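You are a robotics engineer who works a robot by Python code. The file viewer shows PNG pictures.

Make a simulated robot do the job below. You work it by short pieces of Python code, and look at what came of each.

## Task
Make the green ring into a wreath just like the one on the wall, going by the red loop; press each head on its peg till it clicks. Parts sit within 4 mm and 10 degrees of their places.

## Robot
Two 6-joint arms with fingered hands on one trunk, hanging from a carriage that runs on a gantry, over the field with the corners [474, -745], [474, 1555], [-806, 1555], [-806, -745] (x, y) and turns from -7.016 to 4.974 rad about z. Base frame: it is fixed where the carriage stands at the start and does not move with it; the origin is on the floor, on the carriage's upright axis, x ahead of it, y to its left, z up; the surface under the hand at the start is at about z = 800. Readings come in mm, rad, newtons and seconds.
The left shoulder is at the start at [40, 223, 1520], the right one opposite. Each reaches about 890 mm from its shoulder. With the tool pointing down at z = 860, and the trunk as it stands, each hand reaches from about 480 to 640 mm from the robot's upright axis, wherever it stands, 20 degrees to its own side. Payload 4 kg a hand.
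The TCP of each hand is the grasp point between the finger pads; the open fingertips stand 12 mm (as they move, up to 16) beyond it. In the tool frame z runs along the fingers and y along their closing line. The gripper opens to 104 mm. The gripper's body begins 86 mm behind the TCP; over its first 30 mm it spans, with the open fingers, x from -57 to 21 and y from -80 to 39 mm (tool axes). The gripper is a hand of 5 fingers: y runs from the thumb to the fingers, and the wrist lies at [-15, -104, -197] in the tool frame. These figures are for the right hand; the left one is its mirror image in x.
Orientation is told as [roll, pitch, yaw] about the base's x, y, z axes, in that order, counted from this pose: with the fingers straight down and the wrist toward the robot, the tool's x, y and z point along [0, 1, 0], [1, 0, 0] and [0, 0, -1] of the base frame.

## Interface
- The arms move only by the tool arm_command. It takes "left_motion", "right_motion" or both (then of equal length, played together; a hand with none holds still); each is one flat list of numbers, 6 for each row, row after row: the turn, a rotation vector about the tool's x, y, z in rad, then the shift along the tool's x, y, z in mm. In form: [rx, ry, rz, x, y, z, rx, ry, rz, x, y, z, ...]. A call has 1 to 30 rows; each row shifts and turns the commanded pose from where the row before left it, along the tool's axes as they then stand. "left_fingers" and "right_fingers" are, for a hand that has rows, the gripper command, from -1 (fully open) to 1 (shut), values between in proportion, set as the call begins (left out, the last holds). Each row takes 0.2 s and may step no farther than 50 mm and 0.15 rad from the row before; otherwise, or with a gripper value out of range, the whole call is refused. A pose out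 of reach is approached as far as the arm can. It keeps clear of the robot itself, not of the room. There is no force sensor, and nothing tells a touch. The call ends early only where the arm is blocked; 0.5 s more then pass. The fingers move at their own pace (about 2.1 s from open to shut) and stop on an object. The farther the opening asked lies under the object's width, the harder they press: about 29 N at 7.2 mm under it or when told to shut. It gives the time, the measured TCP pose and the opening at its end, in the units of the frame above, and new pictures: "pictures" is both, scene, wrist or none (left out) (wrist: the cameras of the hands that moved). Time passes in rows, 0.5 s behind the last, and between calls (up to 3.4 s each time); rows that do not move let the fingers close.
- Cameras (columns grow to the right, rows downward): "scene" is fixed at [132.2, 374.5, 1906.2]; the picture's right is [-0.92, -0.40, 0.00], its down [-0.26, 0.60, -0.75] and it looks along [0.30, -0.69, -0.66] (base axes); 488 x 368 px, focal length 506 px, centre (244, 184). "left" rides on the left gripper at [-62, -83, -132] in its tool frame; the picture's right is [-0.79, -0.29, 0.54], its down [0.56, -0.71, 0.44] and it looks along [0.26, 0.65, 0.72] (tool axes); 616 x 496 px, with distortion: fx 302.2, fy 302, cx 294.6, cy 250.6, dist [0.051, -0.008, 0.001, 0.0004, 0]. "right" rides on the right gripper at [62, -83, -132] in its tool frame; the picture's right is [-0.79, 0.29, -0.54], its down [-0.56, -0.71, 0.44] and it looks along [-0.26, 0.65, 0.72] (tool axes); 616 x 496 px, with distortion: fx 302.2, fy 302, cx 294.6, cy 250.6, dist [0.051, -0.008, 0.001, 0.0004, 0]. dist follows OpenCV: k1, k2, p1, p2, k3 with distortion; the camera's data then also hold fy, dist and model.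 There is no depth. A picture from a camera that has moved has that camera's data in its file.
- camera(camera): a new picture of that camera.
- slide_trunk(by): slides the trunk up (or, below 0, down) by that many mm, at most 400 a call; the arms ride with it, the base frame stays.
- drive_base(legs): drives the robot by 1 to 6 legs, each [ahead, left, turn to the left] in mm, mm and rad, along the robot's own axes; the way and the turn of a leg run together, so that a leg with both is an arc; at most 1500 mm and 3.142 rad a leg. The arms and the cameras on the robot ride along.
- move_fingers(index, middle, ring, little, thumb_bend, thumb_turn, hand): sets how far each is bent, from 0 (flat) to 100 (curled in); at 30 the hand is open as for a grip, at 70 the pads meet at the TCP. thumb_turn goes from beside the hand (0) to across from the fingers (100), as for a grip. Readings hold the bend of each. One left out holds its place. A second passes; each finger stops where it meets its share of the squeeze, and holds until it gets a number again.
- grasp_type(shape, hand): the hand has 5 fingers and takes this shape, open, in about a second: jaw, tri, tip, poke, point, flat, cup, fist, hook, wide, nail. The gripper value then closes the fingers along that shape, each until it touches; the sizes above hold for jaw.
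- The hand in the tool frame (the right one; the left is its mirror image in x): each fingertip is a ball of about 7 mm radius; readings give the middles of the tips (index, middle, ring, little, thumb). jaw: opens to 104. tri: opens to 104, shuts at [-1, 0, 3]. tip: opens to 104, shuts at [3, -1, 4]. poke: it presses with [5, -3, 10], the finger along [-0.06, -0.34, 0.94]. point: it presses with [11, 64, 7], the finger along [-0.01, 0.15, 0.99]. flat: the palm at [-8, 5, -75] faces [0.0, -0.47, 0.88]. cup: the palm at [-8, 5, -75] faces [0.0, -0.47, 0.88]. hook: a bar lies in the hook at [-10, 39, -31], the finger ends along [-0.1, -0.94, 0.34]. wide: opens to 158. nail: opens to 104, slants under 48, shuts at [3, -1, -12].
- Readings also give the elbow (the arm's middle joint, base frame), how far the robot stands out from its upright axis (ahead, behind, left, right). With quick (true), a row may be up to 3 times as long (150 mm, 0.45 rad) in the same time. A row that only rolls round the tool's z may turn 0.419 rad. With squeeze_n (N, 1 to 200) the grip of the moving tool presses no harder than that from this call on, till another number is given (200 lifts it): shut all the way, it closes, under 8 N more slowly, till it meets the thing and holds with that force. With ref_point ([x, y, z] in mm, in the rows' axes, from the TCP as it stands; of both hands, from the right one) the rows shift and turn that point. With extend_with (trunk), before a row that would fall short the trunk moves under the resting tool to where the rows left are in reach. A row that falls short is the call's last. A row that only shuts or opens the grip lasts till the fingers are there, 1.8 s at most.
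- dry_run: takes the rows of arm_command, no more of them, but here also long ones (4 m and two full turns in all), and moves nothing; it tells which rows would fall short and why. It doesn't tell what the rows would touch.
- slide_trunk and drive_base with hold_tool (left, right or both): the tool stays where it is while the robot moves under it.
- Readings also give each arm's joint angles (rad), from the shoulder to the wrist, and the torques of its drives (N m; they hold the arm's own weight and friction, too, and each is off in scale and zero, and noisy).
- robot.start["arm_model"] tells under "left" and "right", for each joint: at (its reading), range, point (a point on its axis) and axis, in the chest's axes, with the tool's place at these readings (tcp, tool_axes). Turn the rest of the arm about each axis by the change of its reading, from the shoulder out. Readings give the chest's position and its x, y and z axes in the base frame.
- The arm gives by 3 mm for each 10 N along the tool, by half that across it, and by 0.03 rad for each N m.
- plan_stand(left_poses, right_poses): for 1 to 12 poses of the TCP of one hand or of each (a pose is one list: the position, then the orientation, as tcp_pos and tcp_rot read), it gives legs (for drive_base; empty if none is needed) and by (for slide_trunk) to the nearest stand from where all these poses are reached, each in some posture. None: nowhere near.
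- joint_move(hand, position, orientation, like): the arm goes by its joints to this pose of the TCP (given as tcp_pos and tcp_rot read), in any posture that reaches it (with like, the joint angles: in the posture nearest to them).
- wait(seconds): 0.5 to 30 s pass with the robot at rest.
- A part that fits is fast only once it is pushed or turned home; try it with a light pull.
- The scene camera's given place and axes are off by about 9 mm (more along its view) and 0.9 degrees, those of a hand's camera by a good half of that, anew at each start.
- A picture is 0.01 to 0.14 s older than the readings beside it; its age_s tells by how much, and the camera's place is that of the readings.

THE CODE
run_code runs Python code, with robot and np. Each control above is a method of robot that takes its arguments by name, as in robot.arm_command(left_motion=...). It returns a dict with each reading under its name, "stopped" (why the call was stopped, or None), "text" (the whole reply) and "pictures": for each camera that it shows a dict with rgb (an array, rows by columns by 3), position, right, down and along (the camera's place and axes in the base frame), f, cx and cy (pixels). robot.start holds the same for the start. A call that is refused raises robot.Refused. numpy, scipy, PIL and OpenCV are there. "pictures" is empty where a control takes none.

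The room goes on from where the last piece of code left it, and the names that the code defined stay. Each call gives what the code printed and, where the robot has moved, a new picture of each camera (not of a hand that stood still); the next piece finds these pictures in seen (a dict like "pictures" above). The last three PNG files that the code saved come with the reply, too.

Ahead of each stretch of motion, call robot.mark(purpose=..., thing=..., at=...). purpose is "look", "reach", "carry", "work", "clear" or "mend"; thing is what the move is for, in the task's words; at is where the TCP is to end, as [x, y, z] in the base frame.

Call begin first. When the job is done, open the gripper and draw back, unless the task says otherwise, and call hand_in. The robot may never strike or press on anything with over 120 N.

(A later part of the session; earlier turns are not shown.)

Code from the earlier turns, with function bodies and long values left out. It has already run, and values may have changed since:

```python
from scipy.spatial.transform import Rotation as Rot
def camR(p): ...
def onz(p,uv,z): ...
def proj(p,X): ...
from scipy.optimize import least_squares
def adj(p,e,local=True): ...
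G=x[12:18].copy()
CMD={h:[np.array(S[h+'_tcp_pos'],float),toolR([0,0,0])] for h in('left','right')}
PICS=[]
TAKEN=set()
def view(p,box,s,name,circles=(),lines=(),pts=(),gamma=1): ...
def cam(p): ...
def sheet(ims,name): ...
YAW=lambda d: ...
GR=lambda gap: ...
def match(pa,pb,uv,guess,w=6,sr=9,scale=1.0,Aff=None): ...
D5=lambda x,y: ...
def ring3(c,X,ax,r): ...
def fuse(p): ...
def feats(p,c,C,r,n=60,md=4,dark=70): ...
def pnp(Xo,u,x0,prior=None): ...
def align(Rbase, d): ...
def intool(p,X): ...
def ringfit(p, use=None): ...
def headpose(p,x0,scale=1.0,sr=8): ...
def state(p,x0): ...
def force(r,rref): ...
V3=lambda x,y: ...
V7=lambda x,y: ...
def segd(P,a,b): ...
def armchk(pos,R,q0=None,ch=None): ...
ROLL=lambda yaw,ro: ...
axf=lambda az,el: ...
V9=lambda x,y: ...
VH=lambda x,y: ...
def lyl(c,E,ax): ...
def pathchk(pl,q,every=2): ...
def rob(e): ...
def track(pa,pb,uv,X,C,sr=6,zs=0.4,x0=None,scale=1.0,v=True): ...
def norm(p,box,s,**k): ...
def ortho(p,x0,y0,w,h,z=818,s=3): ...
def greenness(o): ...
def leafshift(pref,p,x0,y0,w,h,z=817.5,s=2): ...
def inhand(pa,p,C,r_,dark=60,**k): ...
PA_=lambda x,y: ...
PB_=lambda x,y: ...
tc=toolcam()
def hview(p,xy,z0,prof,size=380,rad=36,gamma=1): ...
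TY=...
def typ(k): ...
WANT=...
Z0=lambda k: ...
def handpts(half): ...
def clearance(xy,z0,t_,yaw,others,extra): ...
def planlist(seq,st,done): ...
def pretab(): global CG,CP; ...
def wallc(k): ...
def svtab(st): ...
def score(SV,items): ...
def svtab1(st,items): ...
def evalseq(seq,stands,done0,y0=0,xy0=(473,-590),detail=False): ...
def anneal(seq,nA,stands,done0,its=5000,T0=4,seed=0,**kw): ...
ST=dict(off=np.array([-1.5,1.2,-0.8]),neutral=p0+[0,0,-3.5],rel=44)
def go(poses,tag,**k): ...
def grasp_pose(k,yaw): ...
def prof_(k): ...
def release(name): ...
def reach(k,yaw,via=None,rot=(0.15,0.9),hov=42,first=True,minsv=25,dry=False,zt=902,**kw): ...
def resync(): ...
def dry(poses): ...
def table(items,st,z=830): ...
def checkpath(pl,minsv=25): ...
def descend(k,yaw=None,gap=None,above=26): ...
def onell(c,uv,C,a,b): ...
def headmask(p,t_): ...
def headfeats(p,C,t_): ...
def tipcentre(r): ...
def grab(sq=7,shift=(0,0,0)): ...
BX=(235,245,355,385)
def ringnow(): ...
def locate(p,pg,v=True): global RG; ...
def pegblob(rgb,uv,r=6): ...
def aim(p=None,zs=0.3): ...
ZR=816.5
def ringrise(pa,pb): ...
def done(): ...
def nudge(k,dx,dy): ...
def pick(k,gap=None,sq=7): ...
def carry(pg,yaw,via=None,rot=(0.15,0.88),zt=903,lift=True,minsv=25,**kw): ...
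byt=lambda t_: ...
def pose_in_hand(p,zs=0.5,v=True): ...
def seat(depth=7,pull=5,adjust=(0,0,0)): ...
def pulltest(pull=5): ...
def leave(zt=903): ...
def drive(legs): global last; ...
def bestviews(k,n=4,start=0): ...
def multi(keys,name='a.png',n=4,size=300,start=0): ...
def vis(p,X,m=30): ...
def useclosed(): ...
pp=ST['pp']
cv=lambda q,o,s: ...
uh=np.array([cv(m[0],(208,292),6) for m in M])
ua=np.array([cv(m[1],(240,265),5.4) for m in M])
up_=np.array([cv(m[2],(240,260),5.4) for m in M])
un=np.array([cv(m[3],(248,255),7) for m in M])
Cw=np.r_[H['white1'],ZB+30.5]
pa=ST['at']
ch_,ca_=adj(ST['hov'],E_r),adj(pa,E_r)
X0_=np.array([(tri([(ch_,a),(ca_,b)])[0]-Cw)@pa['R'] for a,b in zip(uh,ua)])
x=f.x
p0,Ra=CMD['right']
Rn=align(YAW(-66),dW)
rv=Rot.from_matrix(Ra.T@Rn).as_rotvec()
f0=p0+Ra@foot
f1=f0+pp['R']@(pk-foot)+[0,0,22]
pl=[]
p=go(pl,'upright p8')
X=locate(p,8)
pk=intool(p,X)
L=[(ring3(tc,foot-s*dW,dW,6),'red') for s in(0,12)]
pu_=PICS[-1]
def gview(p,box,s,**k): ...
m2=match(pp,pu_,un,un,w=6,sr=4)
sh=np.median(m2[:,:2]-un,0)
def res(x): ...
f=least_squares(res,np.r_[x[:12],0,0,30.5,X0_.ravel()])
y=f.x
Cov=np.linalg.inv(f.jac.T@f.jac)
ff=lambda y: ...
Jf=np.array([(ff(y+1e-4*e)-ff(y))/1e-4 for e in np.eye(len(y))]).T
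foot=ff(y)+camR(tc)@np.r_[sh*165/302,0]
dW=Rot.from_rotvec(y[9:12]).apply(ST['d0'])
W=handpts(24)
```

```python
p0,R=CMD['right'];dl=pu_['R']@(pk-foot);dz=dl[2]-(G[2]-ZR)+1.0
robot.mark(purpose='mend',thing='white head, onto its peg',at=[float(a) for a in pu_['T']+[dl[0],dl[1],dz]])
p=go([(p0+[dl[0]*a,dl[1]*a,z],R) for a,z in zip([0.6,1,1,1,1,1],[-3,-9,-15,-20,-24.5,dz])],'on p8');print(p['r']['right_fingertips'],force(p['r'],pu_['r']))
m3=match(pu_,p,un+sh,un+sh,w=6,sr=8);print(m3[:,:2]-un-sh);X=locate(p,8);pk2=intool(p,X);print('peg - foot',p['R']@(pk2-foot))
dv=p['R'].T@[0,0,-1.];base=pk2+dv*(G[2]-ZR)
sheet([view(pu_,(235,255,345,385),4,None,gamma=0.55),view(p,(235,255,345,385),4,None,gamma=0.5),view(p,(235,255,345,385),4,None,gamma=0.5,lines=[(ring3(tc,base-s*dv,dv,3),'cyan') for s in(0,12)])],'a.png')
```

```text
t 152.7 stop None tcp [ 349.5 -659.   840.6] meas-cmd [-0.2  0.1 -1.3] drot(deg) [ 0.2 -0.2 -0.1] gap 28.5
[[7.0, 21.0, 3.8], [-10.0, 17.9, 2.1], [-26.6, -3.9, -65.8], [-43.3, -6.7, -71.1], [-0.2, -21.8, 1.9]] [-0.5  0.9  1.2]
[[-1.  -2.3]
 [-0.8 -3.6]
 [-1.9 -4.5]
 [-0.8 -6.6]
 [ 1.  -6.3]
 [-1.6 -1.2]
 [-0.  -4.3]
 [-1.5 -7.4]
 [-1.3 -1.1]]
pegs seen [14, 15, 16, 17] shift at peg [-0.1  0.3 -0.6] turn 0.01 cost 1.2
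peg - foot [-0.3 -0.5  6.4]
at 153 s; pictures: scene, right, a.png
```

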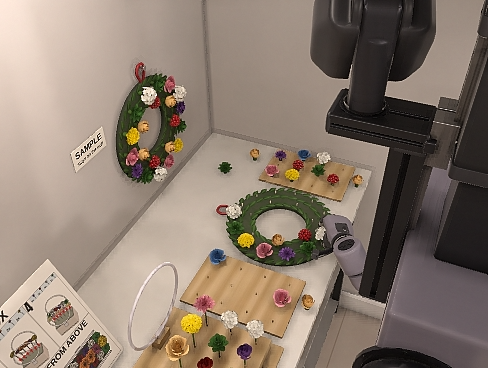

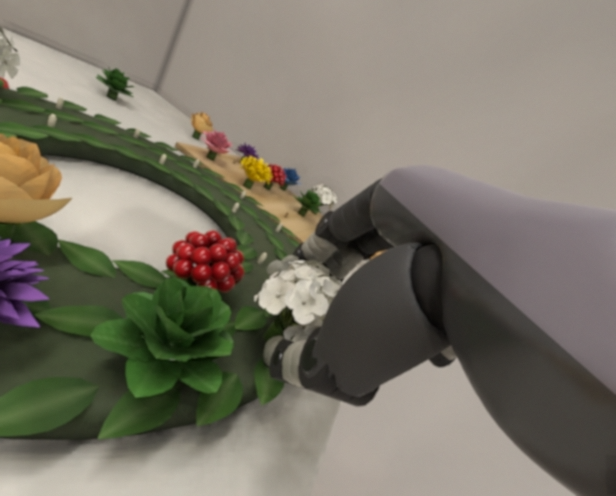

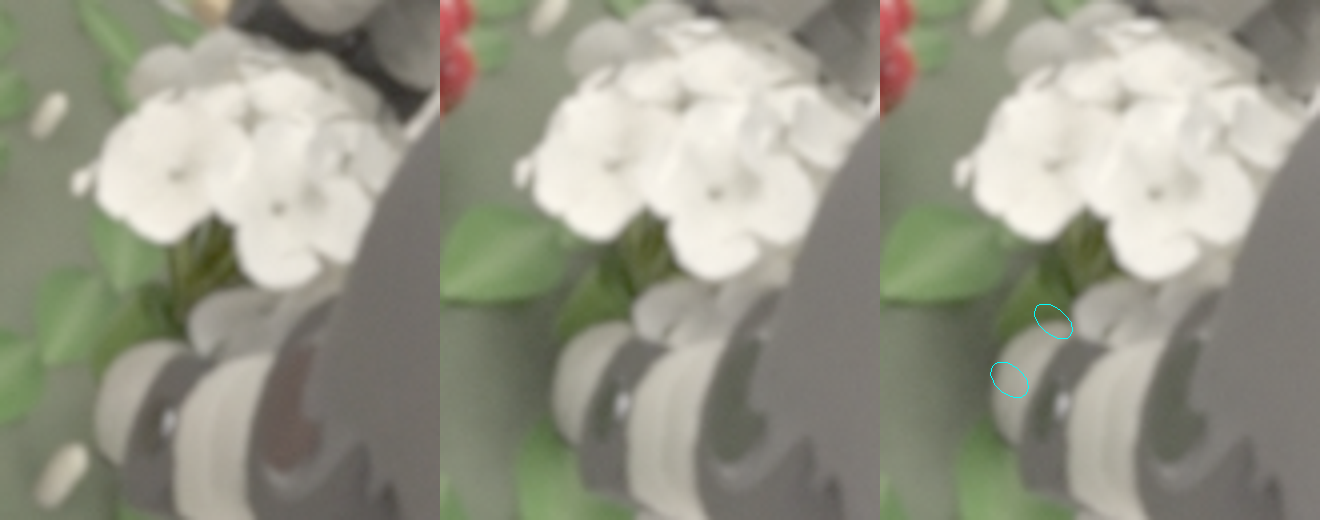

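```python
p0,Ra=CMD['right'];Rn=YAW(-66);rv=Rot.from_matrix(Ra.T@Rn).as_rotvec();c0=np.array([1.4,1.0,-11.]);c1=np.array([-1,-2,7.5])
Cworld=p0+p['R']@pk2+[0,0,-(G[2]-ZR)+5+30.5];print(p0+Ra@c0-Cworld)
robot.mark(purpose='mend',thing='white head, grip anew higher up',at=[float(a) for a in Cworld-Rn@c1]);e0=p0+Ra@c0-Cworld;pl=[]
for a,b in[(0,0),(0,0.0),(0.05,0.05),(0.25,0.2),(0.5,0.45),(0.75,0.72),(0.93,0.92),(1,1)]:
    Ri=Ra@Rot.from_rotvec(rv*a).as_matrix();pl.append((Cworld+e0*(1-a)-Ri@(c0+(c1-c0)*b),Ri))
checkpath(pl);p=go(pl,'open p8',grip=GR(58));X=locate(p,8);pk=intool(p,X);print('peg in tool',pk)
dv=p['R'].T@[0,0,-1.];base=pk+dv*(G[2]-ZR)
x0=np.r_[base-dv*33-ST['C'],0,0,0];x=track(ST['at'],p,ST['u'],ST['X'],ST['C'],zs=4,x0=x0,sr=12);x=track(ST['at'],p,ST['u'],ST['X'],ST['C'],zs=4,x0=x,sr=5)
d=Rot.from_rotvec(x[3:]).apply(ST['d0']);print('centre',ST['C']+x[:3],'foot',ST['C']+x[:3]+30.5*d,'seat',base)
sheet([view(ST['at'],BX,4,None,gamma=0.7),view(p,BX,4,None,gamma=0.7,lines=[(ring3(tc,base-s*dv,dv,6),'cyan') for s in(0,12)])],'a.png')
```

```text
[-1.  -1.8 -0.8]
path: rows 8 err 0.0 sv 68 dq 0.24 elbow y -542 hoop 428
t 156.0 stop None tcp [ 350.1 -653.3  858. ] meas-cmd [-0.6  1.4 -2.4] drot(deg) [-0.2 -0.2 -0. ] gap 57.7
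pegs seen [2, 4, 5, 14, 15, 16, 17] shift at peg [ 0.1  1.3 -1. ] turn -0.18 cost 4.0
peg in tool [-0.1 -1.9 34. ]
track n 27 of 37 cost 9 shift [0.4 3.4 8.4] rot [-0.6 -0.3  0.7] sd [0.7 0.8 0.5]
track n 27 of 37 cost 8 shift [0.3 3.6 8.7] rot [-0.7 -0.3  0.7] sd [0.7 0.8 0.5]
centre [ 0.3  1.3 12.6] foot [ 0.2  1.7 43.1] seat [-0.1 -2.  41.4]
at 156 s; pictures: scene, right, a.png
```

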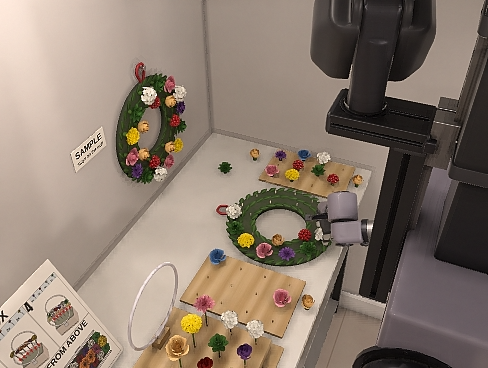

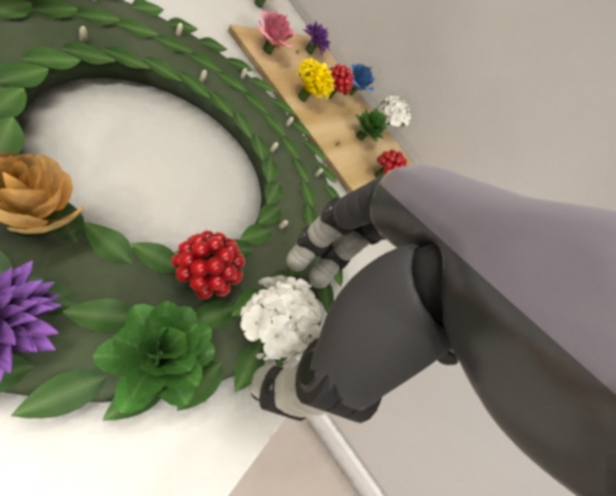

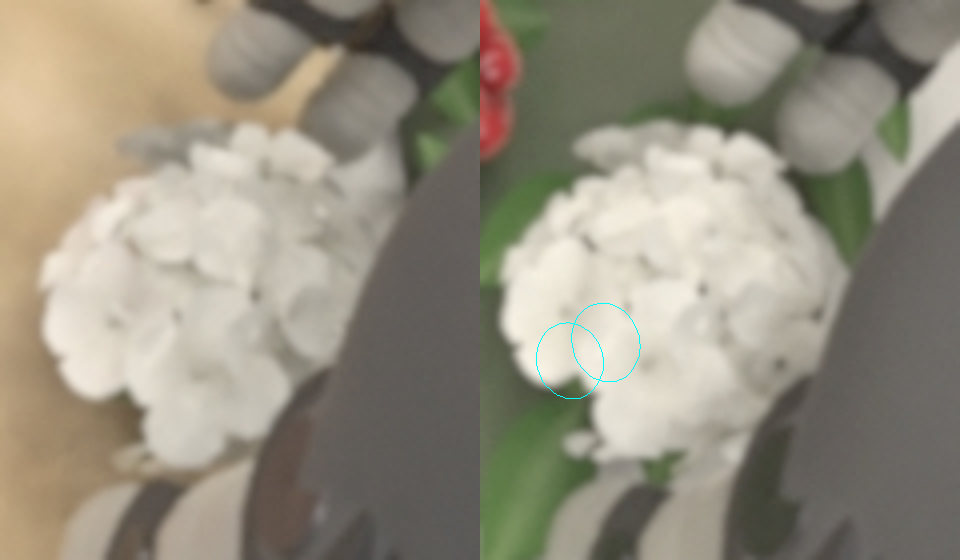

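```python
p0,R=CMD['right'];ST['x']=x.copy();ST['hp']=p;pn_=p0+R@[0.6,0.3,3.3];ST['neutral']=pn_.copy()
robot.mark(purpose='work',thing='white head, press on its peg',at=[float(a) for a in pn_+ST['off']-[0,0,5.5]])
pg_=go([(0.5*(p0+pn_),R)]+[(pn_,R)]*3,'regrip',grip=1,squeeze_n=10);ST['x'][2]-=3.3;pose_in_hand(pg_,3)
pp=go([(pn_-[0,0,z],R) for z in(2.5,4.5,5.5)],'press');ST['pp']=pp;pose_in_hand(pp,3);print(force(pp['r'],p['r']))
ok=pulltest(5.5)
```

```text
t 157.2 stop None tcp [ 351.8 -653.1  854.9] meas-cmd [ 0.4  1.6 -2.2] drot(deg) [-0.3 -0.2 -0. ] gap 43.7
track n 31 of 37 cost 11 shift [-0.3  4.7  5.9] rot [-1.1 -1.7  1.7] sd [0.8 0.8 0.5]
centre [-0.3  2.5  9.8] foot [-1.2  3.  40.3] tips: centre, r, z [ 1.  -0.  22.9  3.7] gap 43.7
t 158.1 stop None tcp [ 350.6 -654.1  853.1] meas-cmd [-0.8  0.6  1.5] drot(deg) [-0.3 -0.2 -0. ] gap 42.8
track n 25 of 37 cost 8 shift [-0.2  3.3  4.3] rot [-0.6 -0.6  1.3] sd [0.7 0.8 0.5]
centre [-0.2  1.   8.2] foot [-0.5  1.3 38.7] tips: centre, r, z [ 0.1 -0.4 22.3  3.5] gap 42.8
[-2.8  0.2  8. ]
t 159.0 stop None tcp [ 350.6 -652.7  860.3] meas-cmd [-0.8  2.  -2.3] drot(deg) [-0.2 -0.2 -0. ] gap 41.9
pull force [ 1.5 -1.4 -3.7] hand rose 7.3 rise against the ring (0.9, 63) head in grip [-0.2  1.1  2. ] tilt 2.3
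HOLDS
at 159 s; pictures: scene, right, b.png
```

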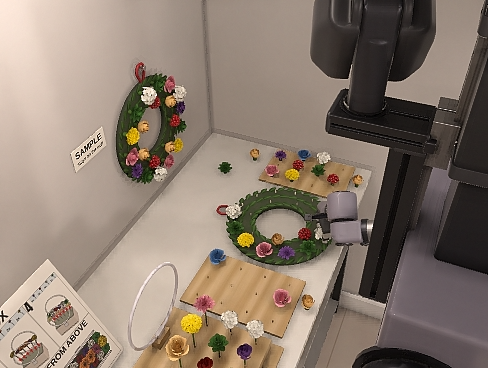

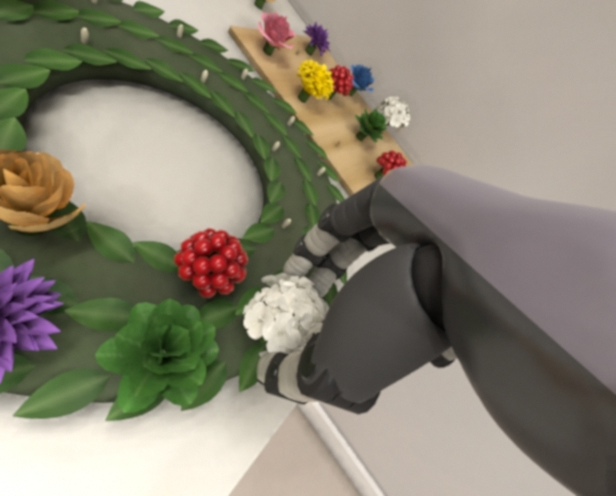

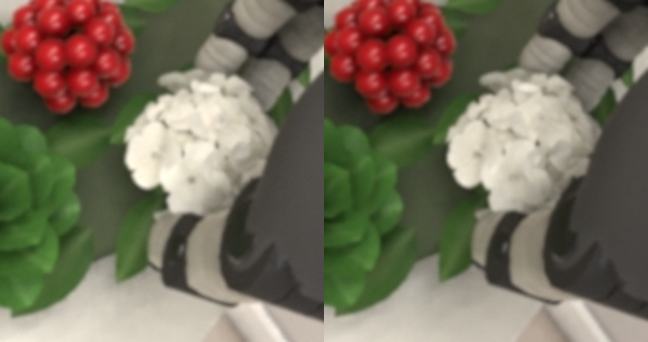

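```python
TY['white']=(23.5,34,13)
CY={'white':(23.3,46),'yellow':(23.3,40),'green':(23.3,34),'pink':(23.3,34),'blue':(23.3,34),'purple':(23.3,31),'red':(17.7,39),'orange':(17.7,43)}
def clearance(xy,z0,t_,yaw,others,extra,R=None):
    hpt=handpts(CY[t_][0]+7+extra);W=(hpt[:,:3]-[-1,-1.5,0])@(YAW(yaw) if R is None else R).T+[xy[0],xy[1],z0+TY[t_][1]+3];best=99
    for oxy,oz,ot in others:
        a,top=CY[ot];dr=np.hypot(W[:,0]-oxy[0],W[:,1]-oxy[1])-a;dz=W[:,2]-oz-top
        best=min(best,(np.where((dr>0)&(dz>0),np.hypot(dr,dz),np.maximum(dr,dz))-hpt[:,3]).min())
    return best
def pegc(pg,ys,extra=3):
    return {int(y):round(clearance(ringnow()[pg,:2],ZR,WANT[pg],y,[(ringnow()[i,:2],ZR,WANT[i]) for i in TAKEN if i!=pg],extra),1) for y in ys}
ST['rel']+=2;done();print(pegc(20,range(-56,-34,3)))
reach('orA',-48,rot=(0.2,0.9),zt=906)
```

```text
t 160.3 stop None tcp [ 351.4 -654.1  855.9] meas-cmd [-0.   0.6 -1.2] drot(deg) [-0.2 -0.2 -0. ] gap 41.9
{-56: np.float64(-1.8), -53: np.float64(-0.4), -50: np.float64(1.2), -47: np.float64(2.7), -44: np.float64(4.3), -41: np.float64(4.0), -38: np.float64(2.1), -35: np.float64(0.4)}
path: rows 13 err 0.0 sv 53 dq 0.14 elbow y -572 hoop 393
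t 164.2 stop None tcp [ 323.5 -428.6  875. ] meas-cmd [ 0.1 -0.2 -2.2] drot(deg) [-0.1 -0.2 -0. ] gap 52.9
at 164 s; pictures: scene, right, a.png
```

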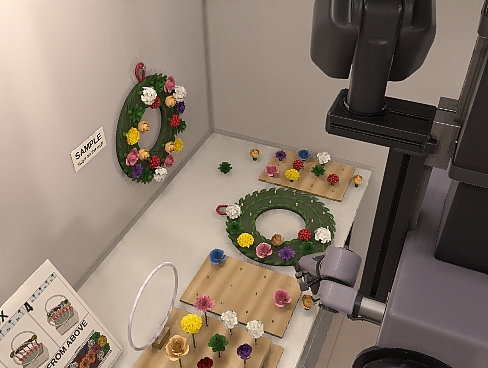

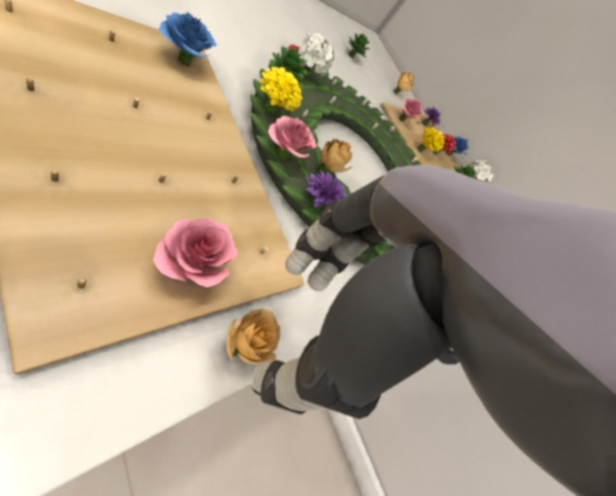

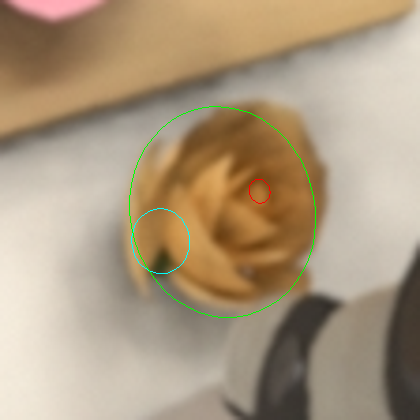

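```python
TY['orange']=(18,30.5,13);ST['yaw']=-48
if pick('orA',gap=49):carry(20,-42.5,zt=908)
print(pegc(20,range(-50,-34,3)))
```

```text
path: rows 4 err 0.0 sv 82 dq 0.05 elbow y -303 hoop 387
t 165.5 stop None tcp [ 324.2 -428.   835.9] meas-cmd [ 0.4  0.  -1.7] drot(deg) [-0.1 -0.2 -0. ] gap 49.1
head in tool [-0.9 -1.3  4.5]
t 167.3 stop None tcp [ 324.1 -427.9  835.9] meas-cmd [ 0.3  0.1 -1.7] drot(deg) [-0.  -0.1 -0. ] gap 31.8
track n 20 of 26 cost 10 shift [-0.8  0.7 -0.3] rot [ 7.1 -1.   1. ] sd [1.8 1.6 1.1]
centre [-1.7 -0.6  4.2] foot [-2.2 -4.4 34.5] tips: centre, r, z [-2.1 -0.7 17.7  3.9] gap 31.8
GRIP OK
path: rows 14 err 0.0 sv 81 dq 0.11 elbow y -455 hoop 310
t 170.7 stop None tcp [ 549.9 -602.   884.7] meas-cmd [ 0.9 -0.8  0. ] drot(deg) [-0.   0.3  0.1] gap 31.6
track n 17 of 26 cost 9 shift [-0.9  2.7 -0.3] rot [-0.6 -0.4 -1.4] sd [2.7 2.4 1.8]
centre [-1.8  1.5  4.2] foot [-2.   1.7 34.7] tips: centre, r, z [-2.1 -0.7 17.7  3.9] gap 31.6
pegs seen [20] shift at peg [ 2.5 -1.1  0. ] turn -0.15 cost 0.4
to go [ -3.3   3.6 -26.1]
tilt 7.4
{-50: np.float64(1.9), -47: np.float64(3.4), -44: np.float64(4.9), -41: np.float64(3.9), -38: np.float64(2.3), -35: np.float64(0.5)}
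at 171 s; pictures: scene, right, b.png, a.png
```

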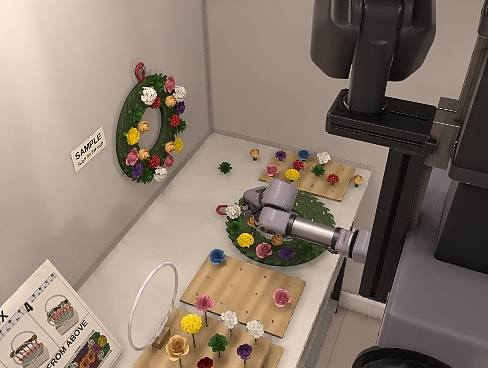

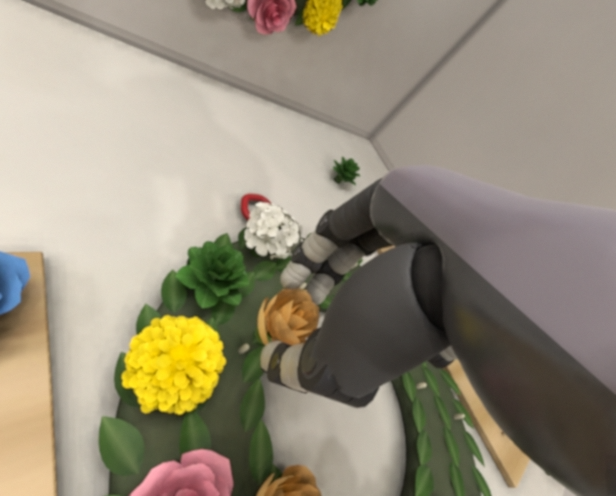

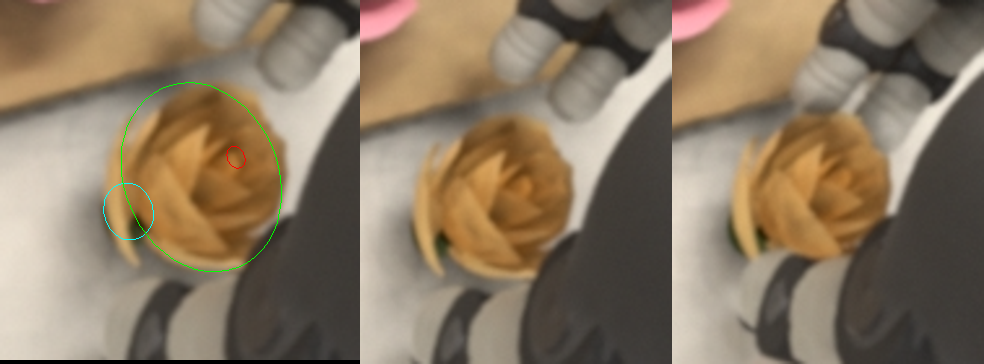

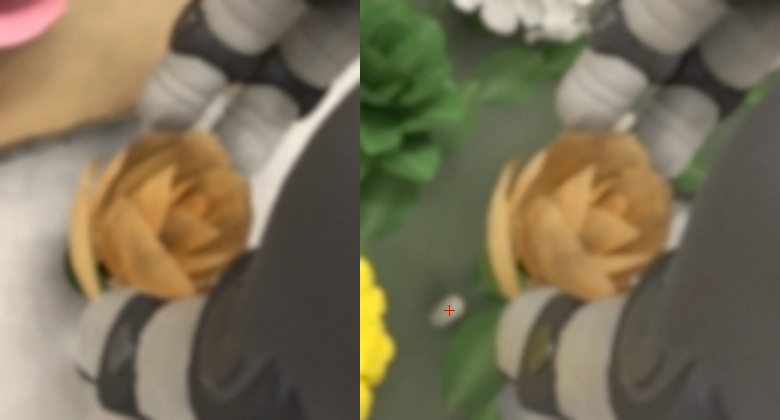

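```python
f0=ST['C']+30.5*ST['d0'];print(f0)
def sockview(p,ft,box=(245,315,285,355),s=10,g=0.6):return view(p,box,s,None,gamma=g,lines=[(ring3(tc,ft,[0,0,1],6.3),'red')])
sheet([sockview(q,f0) for q in(ST['at'],ST['closed'],ST['hp'])],'a.png')
sheet([view(q,(250,280,330,355),5,None) for q in(ST['at'],ST['closed'],ST['hp'])],'b.png')
```

```text
[-0.9 -1.3 35. ]
at 171 s; pictures: a.png, b.png
```

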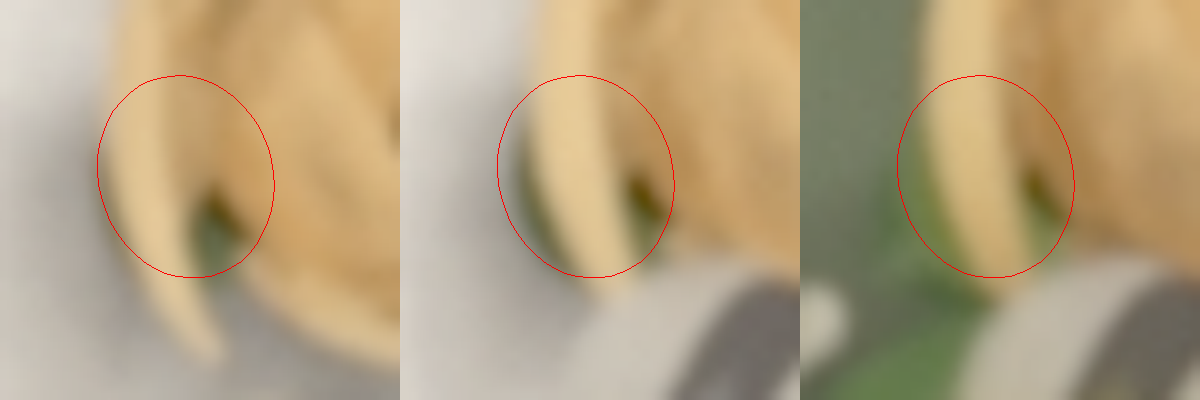

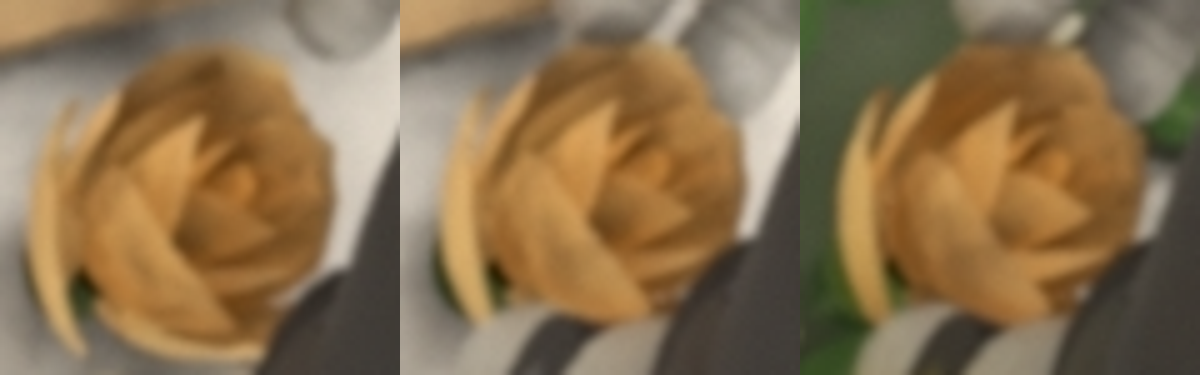

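```python
ST['x']=np.r_[-0.9,1.2,-0.3,np.radians([2.3,0,0])];ST['d']=Rot.from_rotvec(ST['x'][3:]).apply(ST['d0']);ST['foot']=np.array([-1.8,-1.3,34.7]);print(ST['hp']['R']@(ST['pk']-ST['foot']))
ok=seat()
```

```text
[ -1.2   1.4 -25.7]
t 172.6 stop None tcp [ 552.  -601.3  845.9] meas-cmd [1.8 0.  2.8] drot(deg) [-0.2  0.1  0.1] gap 30.8
press force [-1.9  0.2  7.1] went down -38.7 seat at -34.7 slip [-2.6  2.  -1.1] [ 1.8  1.5 -0.8]
t 173.2 stop None tcp [ 549.8 -601.4  853.5] meas-cmd [-0.4 -0.1 -1.6] drot(deg) [-0.2  0.1  0.1] gap 30.5
pull force [-0.  -0.5 -1.9] hand rose 7.1 rise against the ring (-0.2, 58) head in grip [ 1.6 -0.4 -3.3] tilt 6.6
HOLDS
at 173 s; pictures: scene, right, b.png
```

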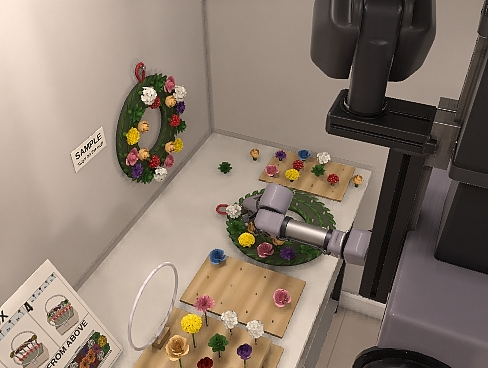

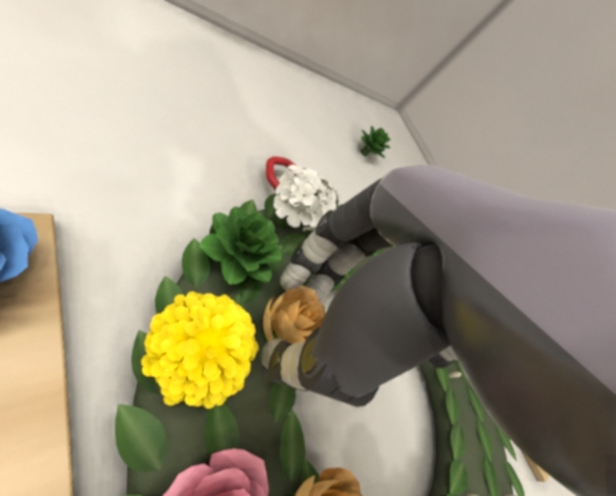

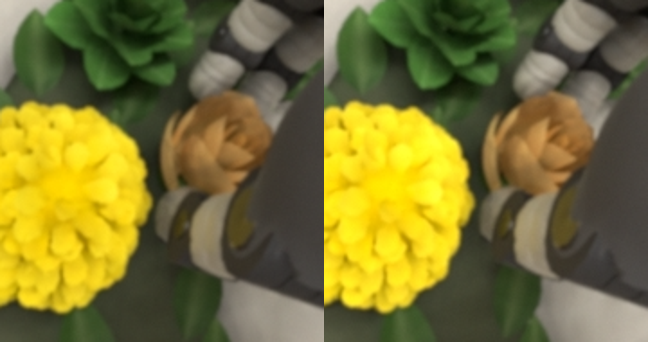

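```python
import inspect
multi(['greenL','orC','pink3','purple2'],'a.png')
multi(['yellow2','red2','white2','green3'],'b.png')
multi(['red3','orD','blue2','pinkB'],'c.png')
```

```text
greenL [78, 69, 74, 68]
orC [66, 69, 74, 68]
pink3 [72, 69, 74, 66]
purple2 [72, 69, 75, 66]
yellow2 [2, 69, 66, 67]
red2 [67, 1, 69, 66]
white2 [67, 0, 66, 73]
green3 [67, 0, 66, 73]
red3 []
orD []
blue2 [67, 69, 66, 68]
pinkB [46, 75, 52, 65]
at 173 s; pictures: a.png, b.png, c.png
```

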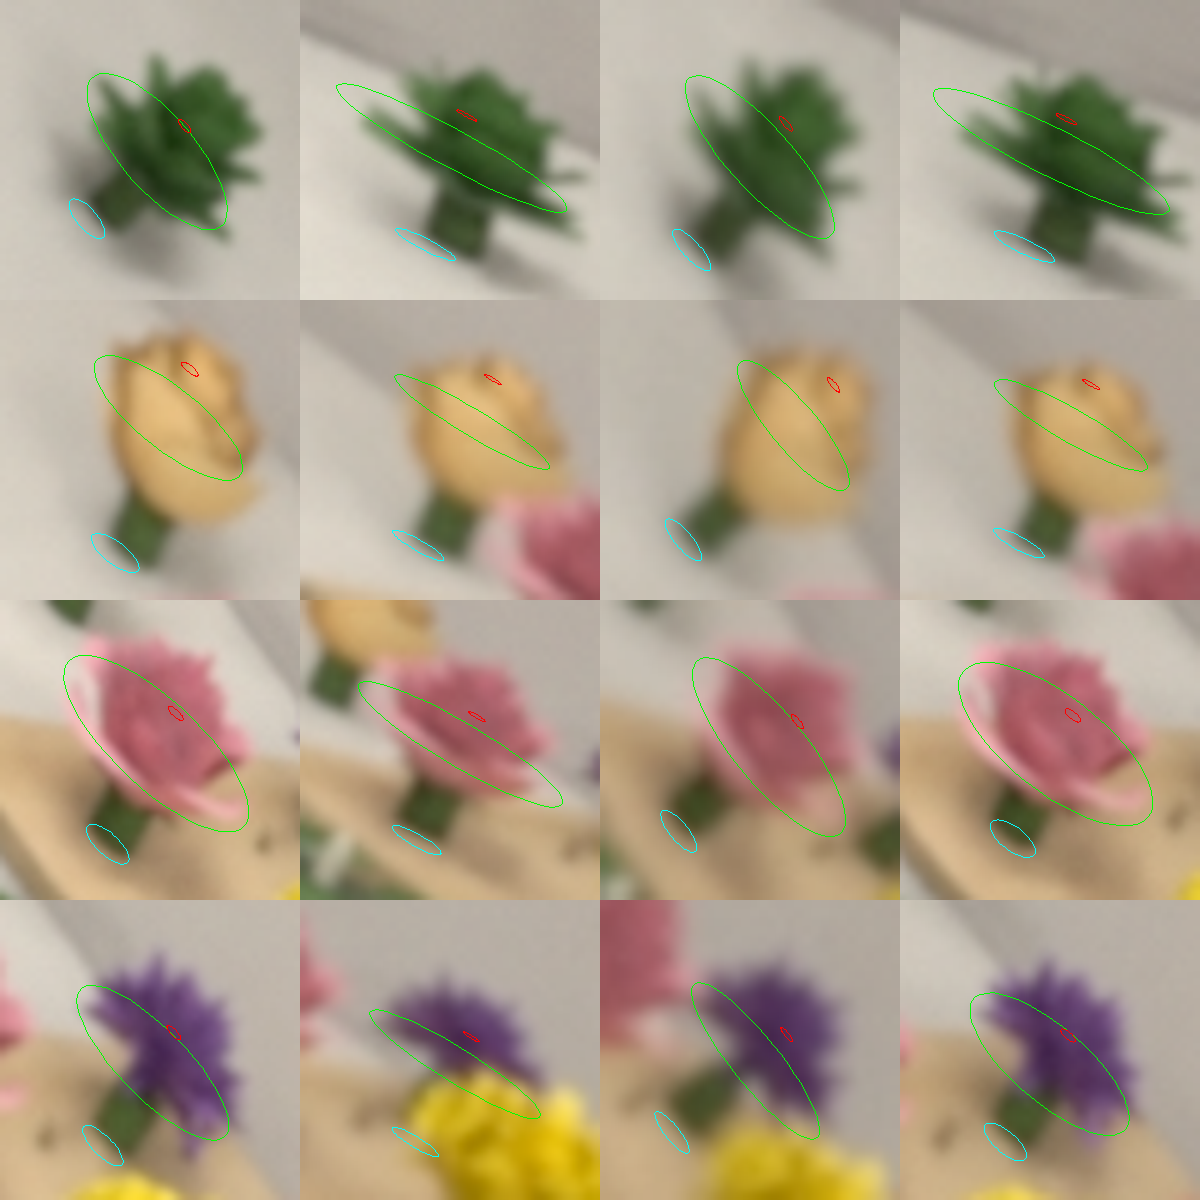

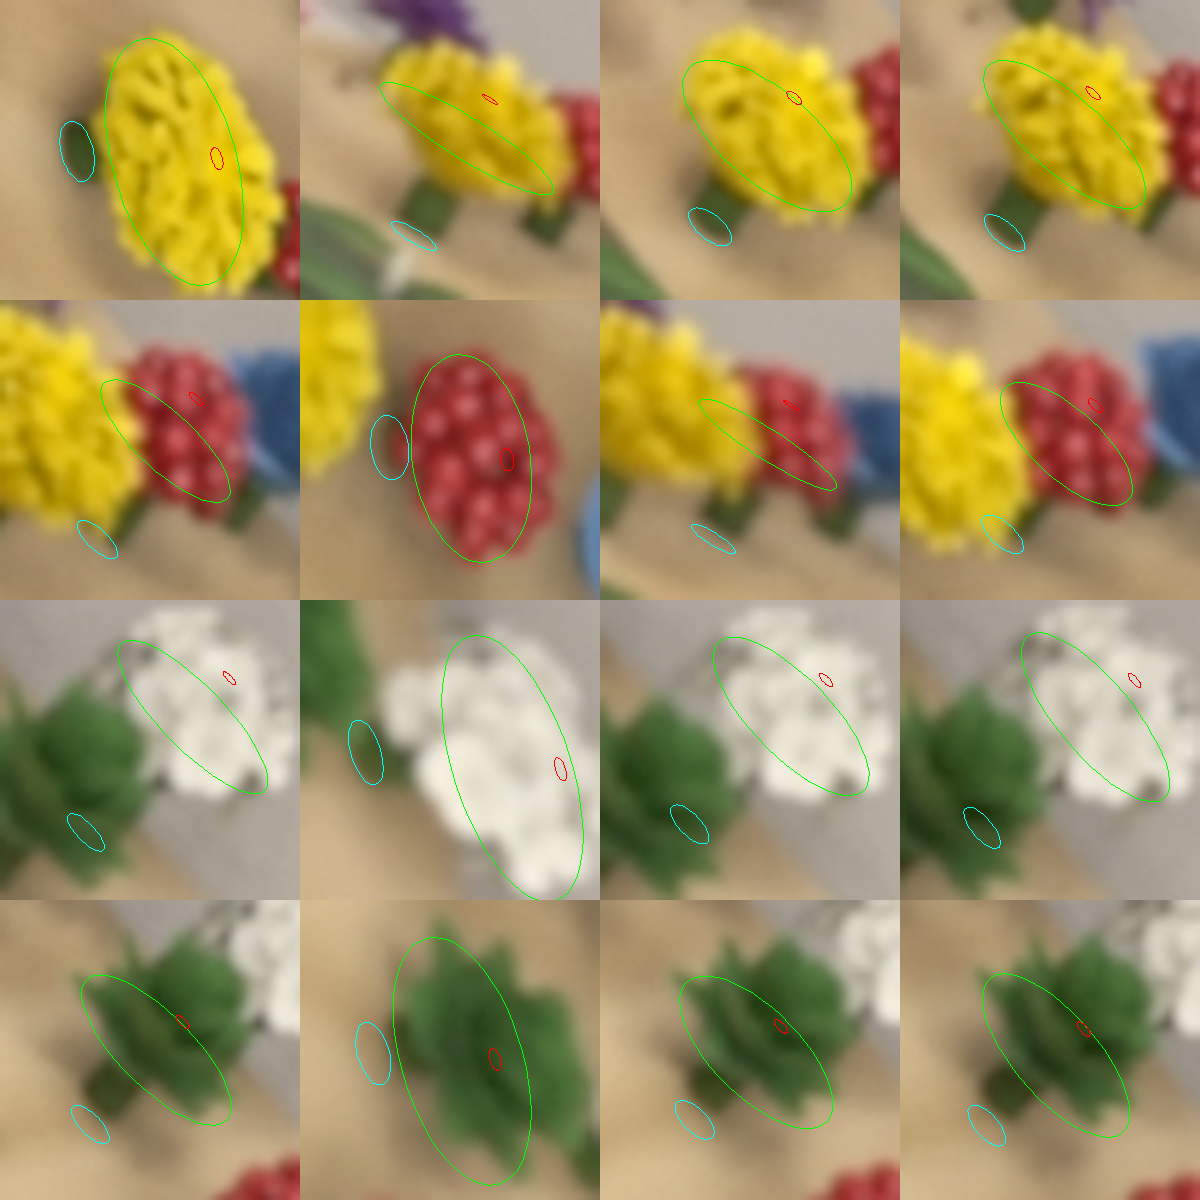

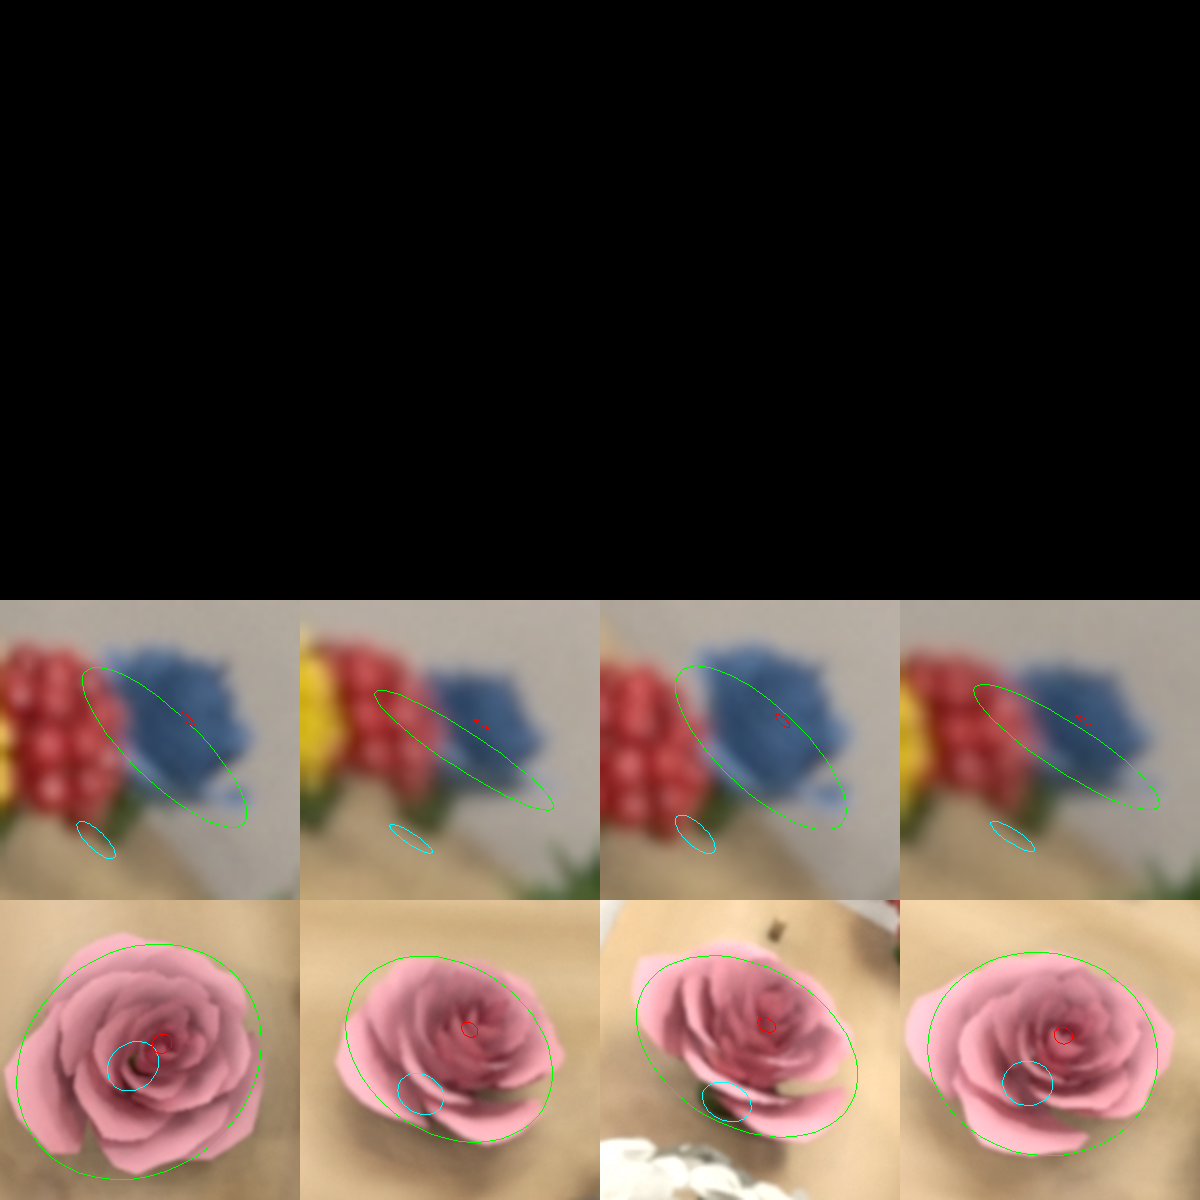

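```python
for i in (0,1,2,66,67,69): print(i,PICS[i]['tag'],np.round(PICS[i]['position']),np.round(PICS[i]['along'],2))
sheet([view(PICS[i],(0,0,616,496),1.3,None) for i in (0,1)],'a.png')
sheet([view(PICS[i],(0,0,616,496),1.3,None) for i in (2,67)],'b.png')
s=robot.camera(camera='scene');sp=s['pictures']['scene'];view(sp,(150,60,488,368),3.2,'c.png')
```

```text
0 start [ 279. -454. 1191.] [ 0.7 -0.3 -0.7]
1 drive [ 429. -605. 1191.] [ 0.7 -0.3 -0.7]
2 low [ 430. -605. 1056.] [ 0.7 -0.3 -0.7]
66 hov p8 [ 366. -550. 1015.] [ 0.1 -0.7 -0.7]
67 press [ 365. -552.  972.] [ 0.1 -0.7 -0.7]
69 on p8 [ 338. -513.  924.] [ 0.2 -0.9 -0.3]
at 173 s; pictures: a.png, b.png, c.png
```

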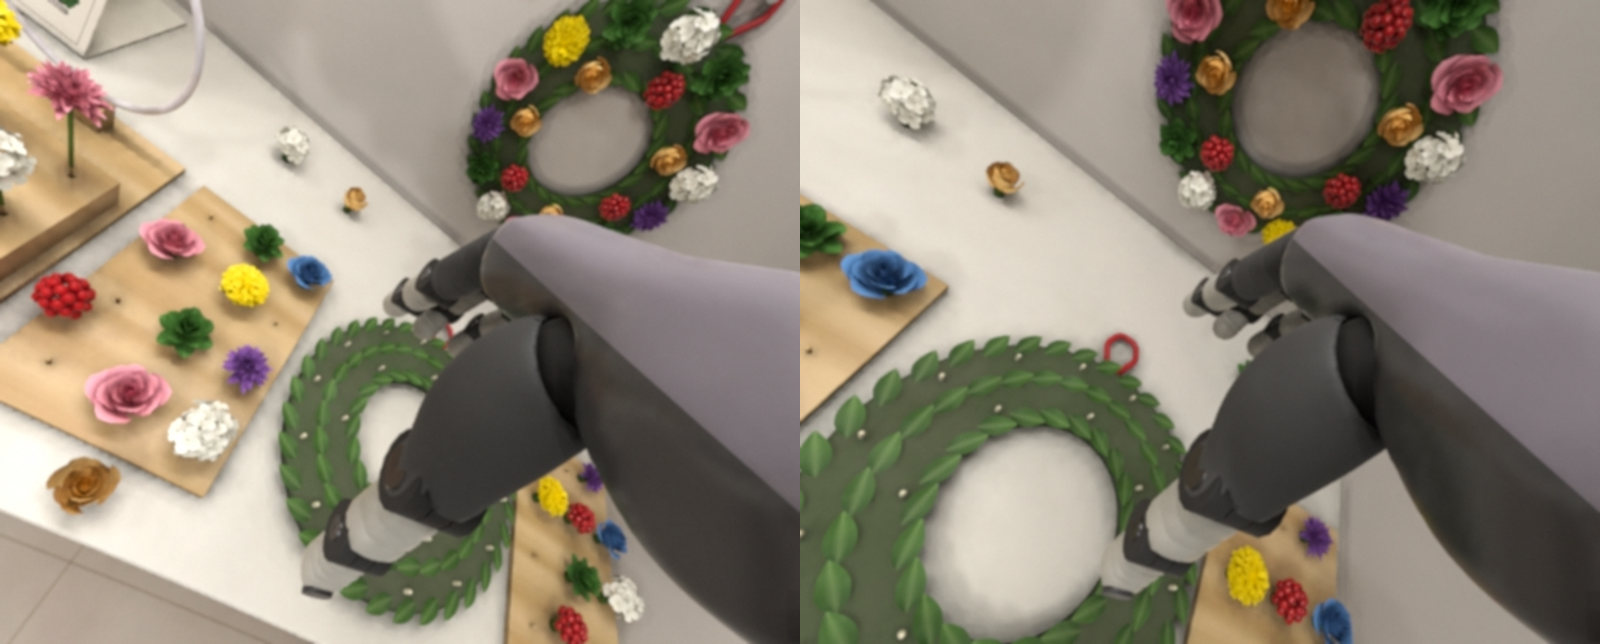

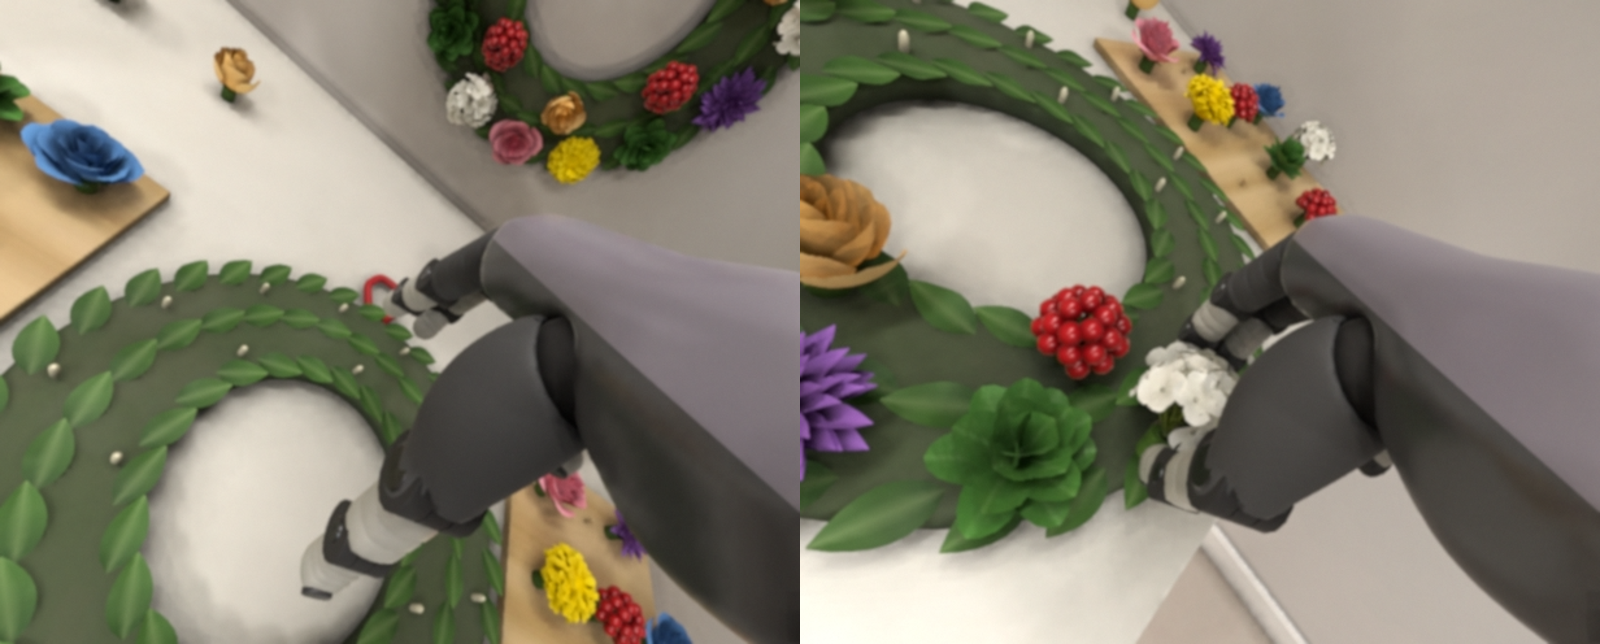

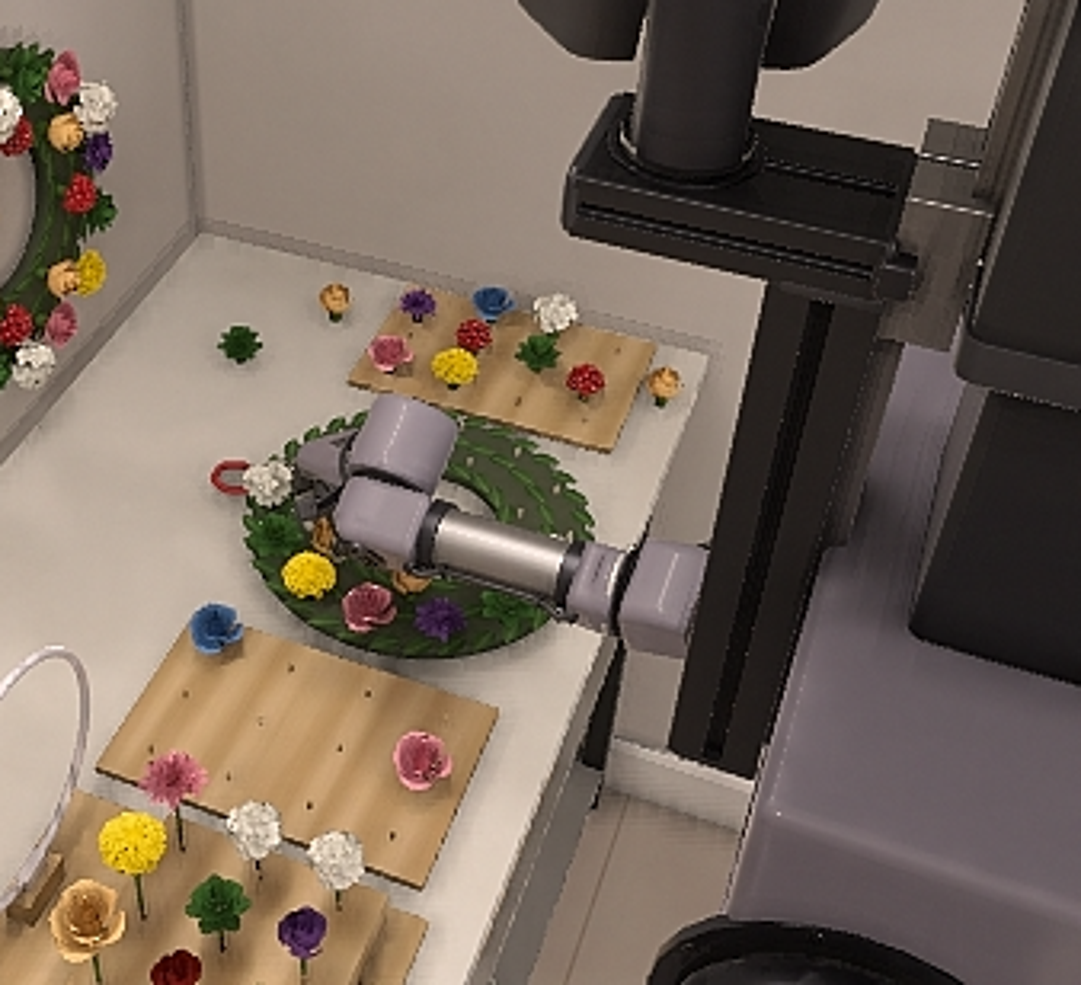

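```python
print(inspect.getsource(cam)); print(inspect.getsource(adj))
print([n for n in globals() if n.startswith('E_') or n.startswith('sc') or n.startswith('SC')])
for uv,z in [((342.2,306.9),0),((379.7,317.8),0),((212.5,132.5),800.5),((371.3,170),800.5)]:
    print(uv,onz(sp,uv,z))
try:
    spc=adj(sp,E_s)
    for uv,z in [((342.2,306.9),0),((379.7,317.8),0),((212.5,132.5),800.5),((371.3,170),800.5)]:
        print('cal',uv,onz(spc,uv,z))
except Exception as e:print(e)
sheet([view(PICS[0],(370,330,616,496),3.5,None),view(PICS[1],(280,330,616,496),3,None)],'a.png')
sheet([view(PICS[66],(200,20,480,260),3.2,None),view(PICS[67],(200,0,480,240),3.2,None)],'b.png')
sheet([view(PICS[66],(200,330,480,496),3.2,None),view(PICS[67],(200,330,480,496),3.2,None)],'c.png')
```

```text
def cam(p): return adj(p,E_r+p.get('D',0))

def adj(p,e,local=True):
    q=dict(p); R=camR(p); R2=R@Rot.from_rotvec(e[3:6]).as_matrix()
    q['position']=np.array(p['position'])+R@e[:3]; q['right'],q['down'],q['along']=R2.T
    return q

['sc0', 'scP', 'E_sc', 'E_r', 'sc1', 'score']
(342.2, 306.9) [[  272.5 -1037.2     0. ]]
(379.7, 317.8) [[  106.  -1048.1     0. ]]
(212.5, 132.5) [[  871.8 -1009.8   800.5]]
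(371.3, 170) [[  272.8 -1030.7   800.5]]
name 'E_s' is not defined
at 173 s; pictures: a.png, b.png, c.png
```

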